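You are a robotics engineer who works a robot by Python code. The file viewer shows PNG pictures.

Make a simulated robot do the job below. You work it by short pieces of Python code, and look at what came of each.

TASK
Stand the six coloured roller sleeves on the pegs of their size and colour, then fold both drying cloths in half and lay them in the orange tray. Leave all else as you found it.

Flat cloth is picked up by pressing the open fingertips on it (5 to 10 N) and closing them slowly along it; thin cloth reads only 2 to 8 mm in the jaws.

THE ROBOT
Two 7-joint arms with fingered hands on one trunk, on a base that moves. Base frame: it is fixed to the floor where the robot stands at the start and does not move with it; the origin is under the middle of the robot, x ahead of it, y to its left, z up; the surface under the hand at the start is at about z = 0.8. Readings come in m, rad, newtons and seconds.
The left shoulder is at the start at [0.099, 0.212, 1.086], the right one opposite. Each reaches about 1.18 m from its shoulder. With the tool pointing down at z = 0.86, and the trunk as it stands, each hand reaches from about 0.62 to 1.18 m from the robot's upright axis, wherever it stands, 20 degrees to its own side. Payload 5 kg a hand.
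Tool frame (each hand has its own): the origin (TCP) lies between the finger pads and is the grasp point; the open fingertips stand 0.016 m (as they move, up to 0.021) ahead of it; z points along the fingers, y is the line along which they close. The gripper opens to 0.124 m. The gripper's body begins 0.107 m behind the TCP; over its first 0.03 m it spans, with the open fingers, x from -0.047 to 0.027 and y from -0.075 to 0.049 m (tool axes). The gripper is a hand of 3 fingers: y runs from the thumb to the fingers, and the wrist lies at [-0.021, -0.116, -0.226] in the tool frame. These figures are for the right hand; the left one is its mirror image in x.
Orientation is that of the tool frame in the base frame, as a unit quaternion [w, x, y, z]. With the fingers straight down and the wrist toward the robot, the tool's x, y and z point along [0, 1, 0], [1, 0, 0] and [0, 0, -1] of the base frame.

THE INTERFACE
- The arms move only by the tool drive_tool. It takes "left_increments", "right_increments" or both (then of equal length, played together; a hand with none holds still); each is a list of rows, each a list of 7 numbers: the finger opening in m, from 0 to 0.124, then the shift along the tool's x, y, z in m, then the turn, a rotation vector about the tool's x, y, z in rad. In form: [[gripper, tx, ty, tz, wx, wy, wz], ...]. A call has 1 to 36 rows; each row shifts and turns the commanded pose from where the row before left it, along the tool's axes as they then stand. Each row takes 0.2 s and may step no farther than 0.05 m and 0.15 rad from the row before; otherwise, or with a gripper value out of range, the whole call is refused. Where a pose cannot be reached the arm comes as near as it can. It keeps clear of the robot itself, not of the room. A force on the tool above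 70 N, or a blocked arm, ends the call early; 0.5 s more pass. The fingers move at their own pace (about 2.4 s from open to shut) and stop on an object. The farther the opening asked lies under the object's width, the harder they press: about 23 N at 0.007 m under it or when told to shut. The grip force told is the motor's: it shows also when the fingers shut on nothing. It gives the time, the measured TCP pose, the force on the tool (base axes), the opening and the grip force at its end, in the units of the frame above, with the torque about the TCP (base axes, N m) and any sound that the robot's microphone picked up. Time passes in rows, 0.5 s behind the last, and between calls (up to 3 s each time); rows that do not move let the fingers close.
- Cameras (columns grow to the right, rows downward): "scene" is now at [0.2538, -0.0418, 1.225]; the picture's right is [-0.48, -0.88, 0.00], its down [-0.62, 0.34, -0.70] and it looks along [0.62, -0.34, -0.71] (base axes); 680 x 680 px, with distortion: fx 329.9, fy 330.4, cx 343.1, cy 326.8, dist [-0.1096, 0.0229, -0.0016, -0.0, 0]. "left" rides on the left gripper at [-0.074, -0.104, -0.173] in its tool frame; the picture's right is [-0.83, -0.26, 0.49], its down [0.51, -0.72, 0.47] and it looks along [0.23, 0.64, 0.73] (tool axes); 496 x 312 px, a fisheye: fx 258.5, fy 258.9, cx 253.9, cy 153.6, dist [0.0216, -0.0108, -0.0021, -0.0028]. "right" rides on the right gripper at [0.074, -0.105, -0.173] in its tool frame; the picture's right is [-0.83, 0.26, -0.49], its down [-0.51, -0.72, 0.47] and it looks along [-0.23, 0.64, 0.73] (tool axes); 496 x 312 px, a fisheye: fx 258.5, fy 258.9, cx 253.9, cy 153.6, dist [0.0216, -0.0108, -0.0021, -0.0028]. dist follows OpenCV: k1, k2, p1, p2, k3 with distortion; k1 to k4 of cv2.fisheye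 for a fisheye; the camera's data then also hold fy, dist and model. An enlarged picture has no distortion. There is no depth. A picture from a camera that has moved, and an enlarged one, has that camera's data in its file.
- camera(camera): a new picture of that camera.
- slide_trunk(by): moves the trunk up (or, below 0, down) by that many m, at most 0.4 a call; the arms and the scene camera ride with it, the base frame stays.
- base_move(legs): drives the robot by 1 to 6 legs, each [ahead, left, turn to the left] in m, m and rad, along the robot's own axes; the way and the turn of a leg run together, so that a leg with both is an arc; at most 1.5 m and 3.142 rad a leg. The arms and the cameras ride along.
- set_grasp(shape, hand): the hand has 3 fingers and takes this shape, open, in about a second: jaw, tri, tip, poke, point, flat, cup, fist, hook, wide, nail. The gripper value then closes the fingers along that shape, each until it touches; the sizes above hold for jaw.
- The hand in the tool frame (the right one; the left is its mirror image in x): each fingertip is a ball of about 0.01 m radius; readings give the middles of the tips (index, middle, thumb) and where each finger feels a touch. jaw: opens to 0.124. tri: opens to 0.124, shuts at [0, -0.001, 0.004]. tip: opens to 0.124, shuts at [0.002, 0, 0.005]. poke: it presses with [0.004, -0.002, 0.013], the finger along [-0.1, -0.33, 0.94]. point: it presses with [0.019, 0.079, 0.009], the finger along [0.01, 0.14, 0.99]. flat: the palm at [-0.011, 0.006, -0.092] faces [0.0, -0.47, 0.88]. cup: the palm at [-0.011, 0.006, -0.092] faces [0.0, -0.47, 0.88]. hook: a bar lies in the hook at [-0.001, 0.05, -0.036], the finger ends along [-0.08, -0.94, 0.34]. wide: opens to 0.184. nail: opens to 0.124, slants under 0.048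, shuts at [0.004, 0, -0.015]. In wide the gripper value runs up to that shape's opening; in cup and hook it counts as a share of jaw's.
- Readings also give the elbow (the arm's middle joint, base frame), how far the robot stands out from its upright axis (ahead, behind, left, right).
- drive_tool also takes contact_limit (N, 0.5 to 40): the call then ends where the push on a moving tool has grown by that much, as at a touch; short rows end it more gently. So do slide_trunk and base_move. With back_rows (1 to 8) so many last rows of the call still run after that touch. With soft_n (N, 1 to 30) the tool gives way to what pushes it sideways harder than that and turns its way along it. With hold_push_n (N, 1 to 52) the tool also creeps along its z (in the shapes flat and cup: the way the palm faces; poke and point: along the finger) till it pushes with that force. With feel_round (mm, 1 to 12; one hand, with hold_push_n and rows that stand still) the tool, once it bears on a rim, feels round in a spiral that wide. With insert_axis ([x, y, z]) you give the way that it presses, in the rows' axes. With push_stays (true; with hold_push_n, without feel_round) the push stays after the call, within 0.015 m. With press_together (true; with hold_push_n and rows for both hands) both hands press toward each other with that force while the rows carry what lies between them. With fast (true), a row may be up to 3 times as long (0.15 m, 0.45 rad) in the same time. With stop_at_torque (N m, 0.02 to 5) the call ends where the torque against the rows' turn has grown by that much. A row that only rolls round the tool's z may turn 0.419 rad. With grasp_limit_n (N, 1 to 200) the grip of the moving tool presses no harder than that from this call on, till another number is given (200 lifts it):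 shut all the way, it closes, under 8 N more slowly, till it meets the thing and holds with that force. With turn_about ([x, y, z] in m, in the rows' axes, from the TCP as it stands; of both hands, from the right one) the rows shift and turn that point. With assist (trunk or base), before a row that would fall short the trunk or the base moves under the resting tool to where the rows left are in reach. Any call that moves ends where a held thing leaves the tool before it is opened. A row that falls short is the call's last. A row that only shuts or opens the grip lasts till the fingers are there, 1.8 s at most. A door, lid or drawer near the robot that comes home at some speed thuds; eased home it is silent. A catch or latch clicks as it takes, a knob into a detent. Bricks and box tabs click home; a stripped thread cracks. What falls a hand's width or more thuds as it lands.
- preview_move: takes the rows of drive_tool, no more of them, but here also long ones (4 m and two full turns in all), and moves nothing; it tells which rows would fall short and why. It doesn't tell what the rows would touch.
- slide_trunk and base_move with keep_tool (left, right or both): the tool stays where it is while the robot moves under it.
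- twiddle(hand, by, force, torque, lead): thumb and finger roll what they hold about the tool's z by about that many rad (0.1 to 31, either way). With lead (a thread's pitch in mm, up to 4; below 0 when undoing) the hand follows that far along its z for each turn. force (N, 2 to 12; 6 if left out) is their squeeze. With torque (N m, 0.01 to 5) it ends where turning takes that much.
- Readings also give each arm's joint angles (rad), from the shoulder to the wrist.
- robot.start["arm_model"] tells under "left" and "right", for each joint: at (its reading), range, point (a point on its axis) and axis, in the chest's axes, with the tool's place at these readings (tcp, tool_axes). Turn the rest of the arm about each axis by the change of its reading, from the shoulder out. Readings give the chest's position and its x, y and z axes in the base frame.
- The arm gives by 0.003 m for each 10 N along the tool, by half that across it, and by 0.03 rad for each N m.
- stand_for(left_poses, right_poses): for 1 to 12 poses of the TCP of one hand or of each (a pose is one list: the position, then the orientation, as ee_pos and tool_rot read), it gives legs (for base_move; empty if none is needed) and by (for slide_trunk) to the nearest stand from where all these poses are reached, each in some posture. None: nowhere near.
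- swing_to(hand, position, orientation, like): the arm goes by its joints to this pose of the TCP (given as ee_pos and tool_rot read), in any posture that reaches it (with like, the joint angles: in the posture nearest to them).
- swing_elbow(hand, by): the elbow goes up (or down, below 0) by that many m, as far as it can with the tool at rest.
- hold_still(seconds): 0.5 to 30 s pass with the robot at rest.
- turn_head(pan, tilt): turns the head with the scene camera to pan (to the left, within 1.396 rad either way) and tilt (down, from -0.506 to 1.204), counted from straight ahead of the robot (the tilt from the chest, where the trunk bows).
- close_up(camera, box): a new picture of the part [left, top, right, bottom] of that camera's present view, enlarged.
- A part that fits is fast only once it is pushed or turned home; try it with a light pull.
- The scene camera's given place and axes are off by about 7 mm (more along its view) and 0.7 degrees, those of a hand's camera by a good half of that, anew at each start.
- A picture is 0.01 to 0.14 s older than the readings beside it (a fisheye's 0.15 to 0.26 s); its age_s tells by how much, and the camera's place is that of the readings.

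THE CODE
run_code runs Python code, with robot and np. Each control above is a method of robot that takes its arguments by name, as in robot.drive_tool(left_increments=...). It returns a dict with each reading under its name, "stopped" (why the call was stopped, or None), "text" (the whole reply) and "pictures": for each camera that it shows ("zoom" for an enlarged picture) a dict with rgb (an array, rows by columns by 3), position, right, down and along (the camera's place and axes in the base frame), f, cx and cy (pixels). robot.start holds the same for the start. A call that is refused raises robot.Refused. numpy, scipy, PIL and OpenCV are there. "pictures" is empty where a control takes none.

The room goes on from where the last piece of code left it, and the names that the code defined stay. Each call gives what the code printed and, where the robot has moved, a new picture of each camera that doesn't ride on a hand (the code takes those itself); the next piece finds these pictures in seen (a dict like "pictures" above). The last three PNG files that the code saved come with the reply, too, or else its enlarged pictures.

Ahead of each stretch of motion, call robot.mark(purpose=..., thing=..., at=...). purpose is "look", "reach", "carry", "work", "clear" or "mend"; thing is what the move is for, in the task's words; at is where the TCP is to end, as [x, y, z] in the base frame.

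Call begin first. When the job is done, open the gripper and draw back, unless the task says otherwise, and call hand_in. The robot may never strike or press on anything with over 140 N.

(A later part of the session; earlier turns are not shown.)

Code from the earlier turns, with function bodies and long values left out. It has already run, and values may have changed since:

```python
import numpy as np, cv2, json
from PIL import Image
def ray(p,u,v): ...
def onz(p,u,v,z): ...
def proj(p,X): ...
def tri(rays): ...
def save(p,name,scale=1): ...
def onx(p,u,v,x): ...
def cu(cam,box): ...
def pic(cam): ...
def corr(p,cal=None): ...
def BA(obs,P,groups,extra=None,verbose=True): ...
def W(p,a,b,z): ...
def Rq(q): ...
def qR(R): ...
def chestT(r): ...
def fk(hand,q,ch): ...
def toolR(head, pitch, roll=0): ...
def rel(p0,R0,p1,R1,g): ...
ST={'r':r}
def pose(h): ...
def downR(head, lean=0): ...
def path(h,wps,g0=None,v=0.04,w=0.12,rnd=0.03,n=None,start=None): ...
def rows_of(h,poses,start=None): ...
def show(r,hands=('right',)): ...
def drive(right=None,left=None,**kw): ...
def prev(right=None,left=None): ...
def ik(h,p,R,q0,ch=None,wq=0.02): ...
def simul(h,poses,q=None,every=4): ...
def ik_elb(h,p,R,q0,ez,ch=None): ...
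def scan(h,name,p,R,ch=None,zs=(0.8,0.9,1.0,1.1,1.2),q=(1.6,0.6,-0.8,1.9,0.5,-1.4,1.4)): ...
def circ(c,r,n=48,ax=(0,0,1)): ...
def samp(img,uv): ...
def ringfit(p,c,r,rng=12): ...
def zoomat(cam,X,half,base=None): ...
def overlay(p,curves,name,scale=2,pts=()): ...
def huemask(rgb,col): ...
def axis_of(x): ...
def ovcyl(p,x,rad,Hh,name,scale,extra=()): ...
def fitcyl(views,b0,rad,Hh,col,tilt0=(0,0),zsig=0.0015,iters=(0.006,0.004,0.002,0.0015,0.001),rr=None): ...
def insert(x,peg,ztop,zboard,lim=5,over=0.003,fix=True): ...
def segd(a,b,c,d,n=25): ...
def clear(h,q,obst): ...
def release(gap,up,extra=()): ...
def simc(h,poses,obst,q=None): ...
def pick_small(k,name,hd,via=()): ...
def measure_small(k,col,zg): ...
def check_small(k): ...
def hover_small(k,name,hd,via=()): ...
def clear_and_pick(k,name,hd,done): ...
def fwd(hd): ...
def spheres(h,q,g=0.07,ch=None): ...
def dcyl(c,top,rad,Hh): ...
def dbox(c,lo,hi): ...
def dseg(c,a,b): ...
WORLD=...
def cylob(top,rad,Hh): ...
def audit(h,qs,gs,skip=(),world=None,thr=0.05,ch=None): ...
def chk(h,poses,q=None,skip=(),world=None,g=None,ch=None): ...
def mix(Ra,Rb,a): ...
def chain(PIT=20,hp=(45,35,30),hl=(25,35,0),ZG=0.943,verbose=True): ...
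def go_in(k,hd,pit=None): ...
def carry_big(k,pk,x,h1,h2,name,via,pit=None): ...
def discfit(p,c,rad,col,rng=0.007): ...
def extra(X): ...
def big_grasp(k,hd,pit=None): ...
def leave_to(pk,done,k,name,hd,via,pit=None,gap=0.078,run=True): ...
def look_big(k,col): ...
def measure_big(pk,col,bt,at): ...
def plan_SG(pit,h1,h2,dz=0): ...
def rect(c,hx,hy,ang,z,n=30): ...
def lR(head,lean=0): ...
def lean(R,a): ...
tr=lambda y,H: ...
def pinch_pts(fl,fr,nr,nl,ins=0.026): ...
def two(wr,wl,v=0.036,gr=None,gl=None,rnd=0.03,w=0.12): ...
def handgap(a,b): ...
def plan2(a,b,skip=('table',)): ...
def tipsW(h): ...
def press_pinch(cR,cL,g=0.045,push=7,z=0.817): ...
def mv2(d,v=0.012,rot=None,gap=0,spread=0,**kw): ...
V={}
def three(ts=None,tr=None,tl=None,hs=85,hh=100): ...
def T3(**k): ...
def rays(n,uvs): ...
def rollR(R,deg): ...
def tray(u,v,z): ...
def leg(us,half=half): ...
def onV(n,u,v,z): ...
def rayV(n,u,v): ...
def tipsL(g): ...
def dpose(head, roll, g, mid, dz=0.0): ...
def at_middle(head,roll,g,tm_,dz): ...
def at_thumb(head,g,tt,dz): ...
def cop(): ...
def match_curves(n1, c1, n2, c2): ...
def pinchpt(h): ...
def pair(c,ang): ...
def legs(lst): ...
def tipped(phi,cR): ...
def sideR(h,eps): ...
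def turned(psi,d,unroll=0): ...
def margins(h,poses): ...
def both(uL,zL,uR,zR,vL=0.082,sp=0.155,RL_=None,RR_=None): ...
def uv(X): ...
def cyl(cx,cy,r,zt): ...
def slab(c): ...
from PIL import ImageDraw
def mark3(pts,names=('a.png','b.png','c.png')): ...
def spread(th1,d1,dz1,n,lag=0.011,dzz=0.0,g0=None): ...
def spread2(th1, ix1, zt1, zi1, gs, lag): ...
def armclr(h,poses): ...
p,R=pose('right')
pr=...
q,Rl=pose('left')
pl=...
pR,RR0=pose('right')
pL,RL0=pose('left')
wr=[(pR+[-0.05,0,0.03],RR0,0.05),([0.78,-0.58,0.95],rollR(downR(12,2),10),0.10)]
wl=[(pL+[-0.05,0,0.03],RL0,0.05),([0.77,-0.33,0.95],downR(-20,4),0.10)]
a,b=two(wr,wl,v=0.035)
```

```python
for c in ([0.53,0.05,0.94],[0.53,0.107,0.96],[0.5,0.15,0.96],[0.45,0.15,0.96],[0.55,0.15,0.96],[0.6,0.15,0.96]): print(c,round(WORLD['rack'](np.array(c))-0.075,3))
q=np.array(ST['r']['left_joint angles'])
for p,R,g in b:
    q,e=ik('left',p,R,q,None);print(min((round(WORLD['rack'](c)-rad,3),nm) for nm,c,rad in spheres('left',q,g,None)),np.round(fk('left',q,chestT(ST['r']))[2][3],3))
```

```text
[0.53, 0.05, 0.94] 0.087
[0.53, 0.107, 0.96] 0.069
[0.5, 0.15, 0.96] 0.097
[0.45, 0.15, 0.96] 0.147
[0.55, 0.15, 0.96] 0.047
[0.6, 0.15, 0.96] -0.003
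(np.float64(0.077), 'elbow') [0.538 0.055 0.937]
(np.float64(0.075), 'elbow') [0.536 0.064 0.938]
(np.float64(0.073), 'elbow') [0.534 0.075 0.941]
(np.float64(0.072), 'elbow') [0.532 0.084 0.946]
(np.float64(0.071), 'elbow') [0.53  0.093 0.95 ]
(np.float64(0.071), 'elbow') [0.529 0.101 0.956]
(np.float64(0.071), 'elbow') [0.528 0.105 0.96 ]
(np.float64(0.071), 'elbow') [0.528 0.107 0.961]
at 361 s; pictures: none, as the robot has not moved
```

```python
a=[(p,R,g) for (p,R,_),g in zip(a,[0.03,0.03,0.1,0.1,0.1,0.1,0.1,0.1])]
b=[(p,R,g) for (p,R,_),g in zip(b,[0.03,0.03,0.1,0.1,0.1,0.1,0.1,0.1])]
robot.mark(purpose='clear',thing='drying cloths in the orange tray',at=[0.78,-0.58,0.95])
r=drive(right=rows_of('right',a),left=rows_of('left',b))
print(r['text'][-400:])
```

```text
t 362.6 stopped: None
right pos [0.7783, -0.5806, 0.9501] rot [-0.056, 0.627, 0.773, 0.071] F [-0.2, -0.1, -0.2] gap 0.0997 grip 0.0 elbow [0.3124, -0.9211, 1.1152] q [2.328, 1.173, -1.555, 1.88, 1.44, -1.007, 0.609]
left pos [0.7696, -0.3292, 0.949] rot [0.032, 0.819, 0.573, 0.021] F [0.3, -0.7, 0.3] gap 0.1002 grip 0.0 elbow [0.525, 0.109, 0.9595] q [1.871, 0.45, -0.988, 1.908, 0.826, -1.604, 0.822]
   left joints allow a turn about the tool's z of : [3.665, -2.618]
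   right joints allow a turn about the tool's z of : [2.618, -3.316]
turn about the tool's z of: [3.665, -2.618]
right joints allow a turn about the tool's z of: [2.618, -3.316]
trunk travel left (down, up): [-0.274, 0.29]
robot x, y, heading: [-0.0008, -0.2815, -0.006]
stands out: [0.876, 0.298, 0.481, 0.72]
chest position: [0.0818, -0.2808, 1.0976]
chest axes: [[0.8069, -0.0043, -0.5907], [0.0054, 1.0, 0.0], [0.5907, -0.0032, 0.8069]]
head pan, tilt: [0.0, 0.682]
at 363 s; pictures: scene
```

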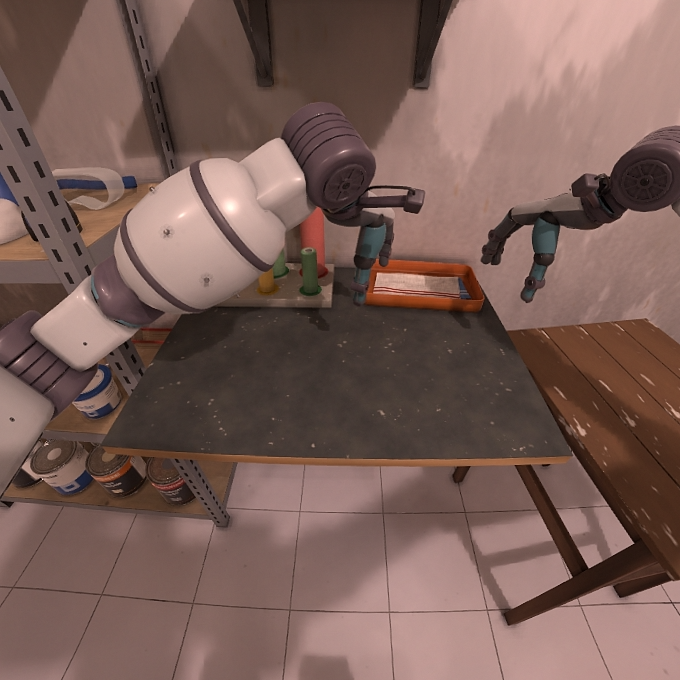

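```python
V['s']=zoomat('scene',np.array([0.96,-0.28,0.85]),175);V['r']=zoomat('right',np.array([0.96,-0.25,0.86]),150);V['l']=pic('left')
save(V['s'],'a.png',1.5);save(V['r'],'b.png',2);save(V['l'],'c.png',2)
```

```text
at 363 s; pictures: a.png, b.png, c.png
```

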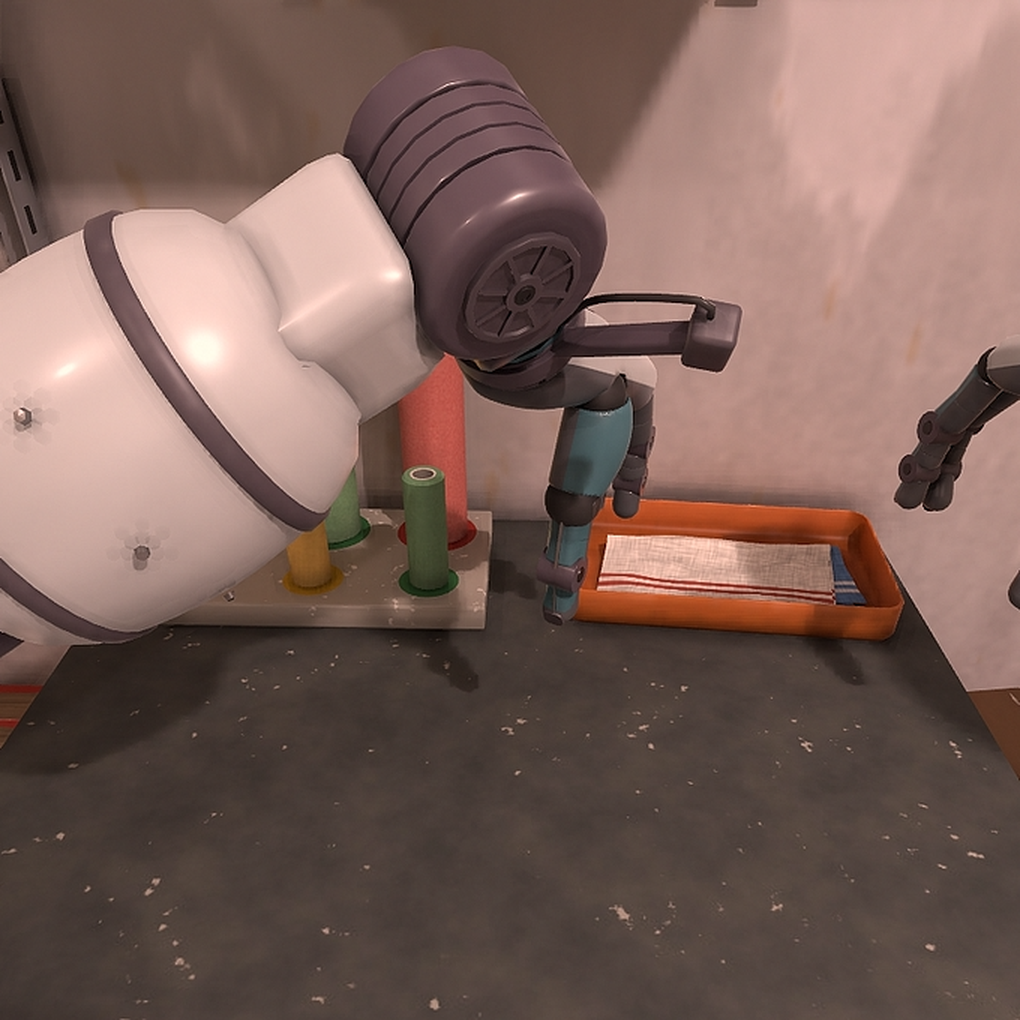

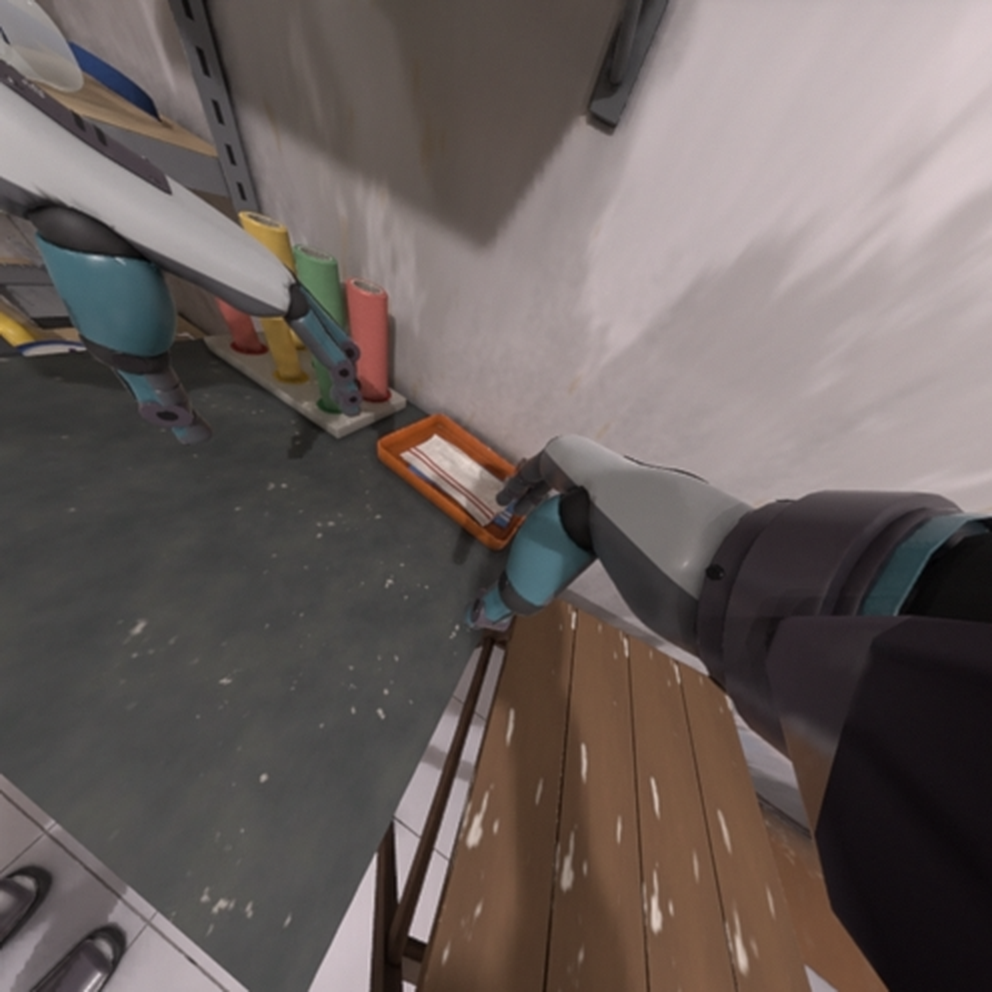

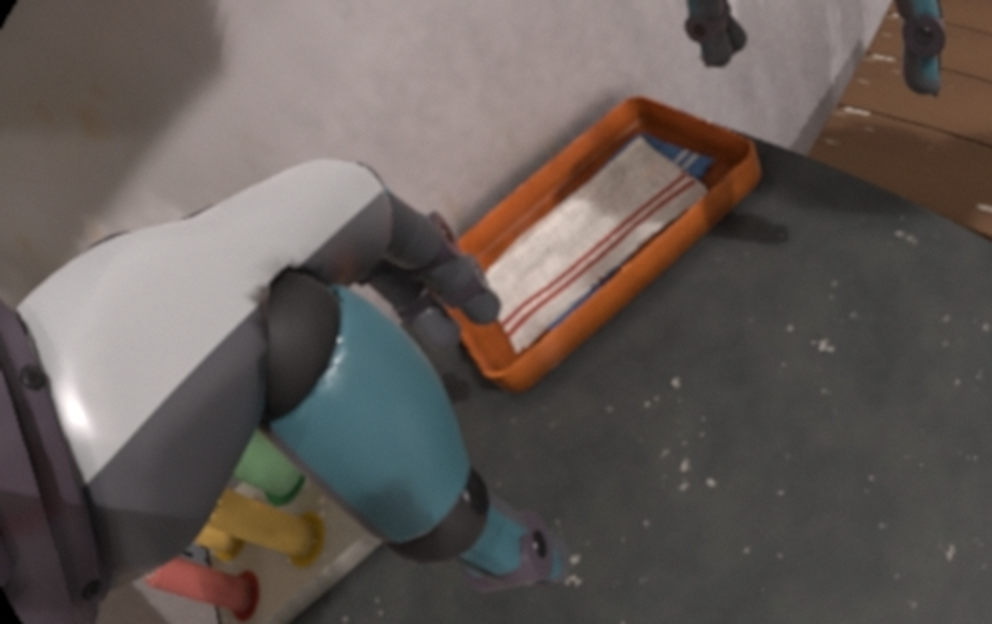

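```python
s0=robot.start['pictures']['scene'];now=pic('scene')
def rimimg(p):
    xs=np.linspace(0.85,1.08,460);ys=np.linspace(-0.28,-0.66,760)
    G=np.array([[x,y,0.829] for x in xs[::-1] for y in ys]);uvp=np.array(proj(corr(p),G),np.float32).reshape(460,760,2)
    import cv2
    im=cv2.remap(p['rgb'],uvp[...,0],uvp[...,1],cv2.INTER_CUBIC);im=Image.fromarray(im);d=ImageDraw.Draw(im)
    for x in np.arange(0.86,1.08,0.02): r_=(1.08-x)/0.0005;d.line([0,r_,760,r_],fill=(0,255,255),width=1)
    for y in np.arange(-0.30,-0.66,-0.04): c_=(-0.28-y)/0.0005;d.line([c_,0,c_,460],fill=(0,255,255),width=1)
    return np.array(im)
save(np.vstack([rimimg(s0),rimimg(now)]),'a.png')
```

```text
at 363 s; pictures: a.png
```

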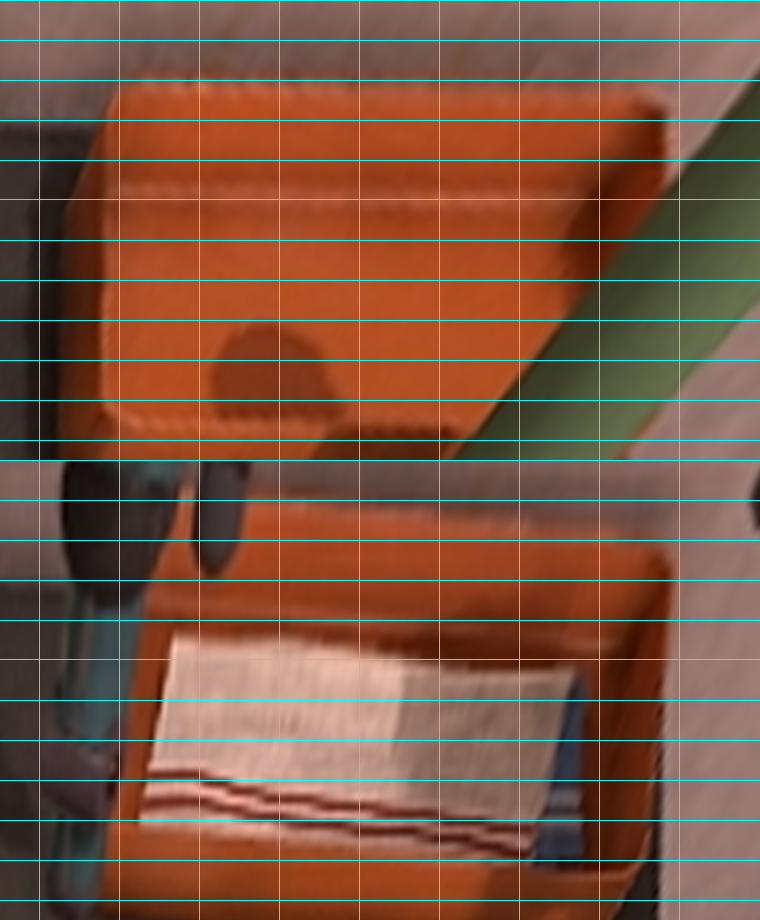

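Request:
hand_in()

```text
Handed in.
```

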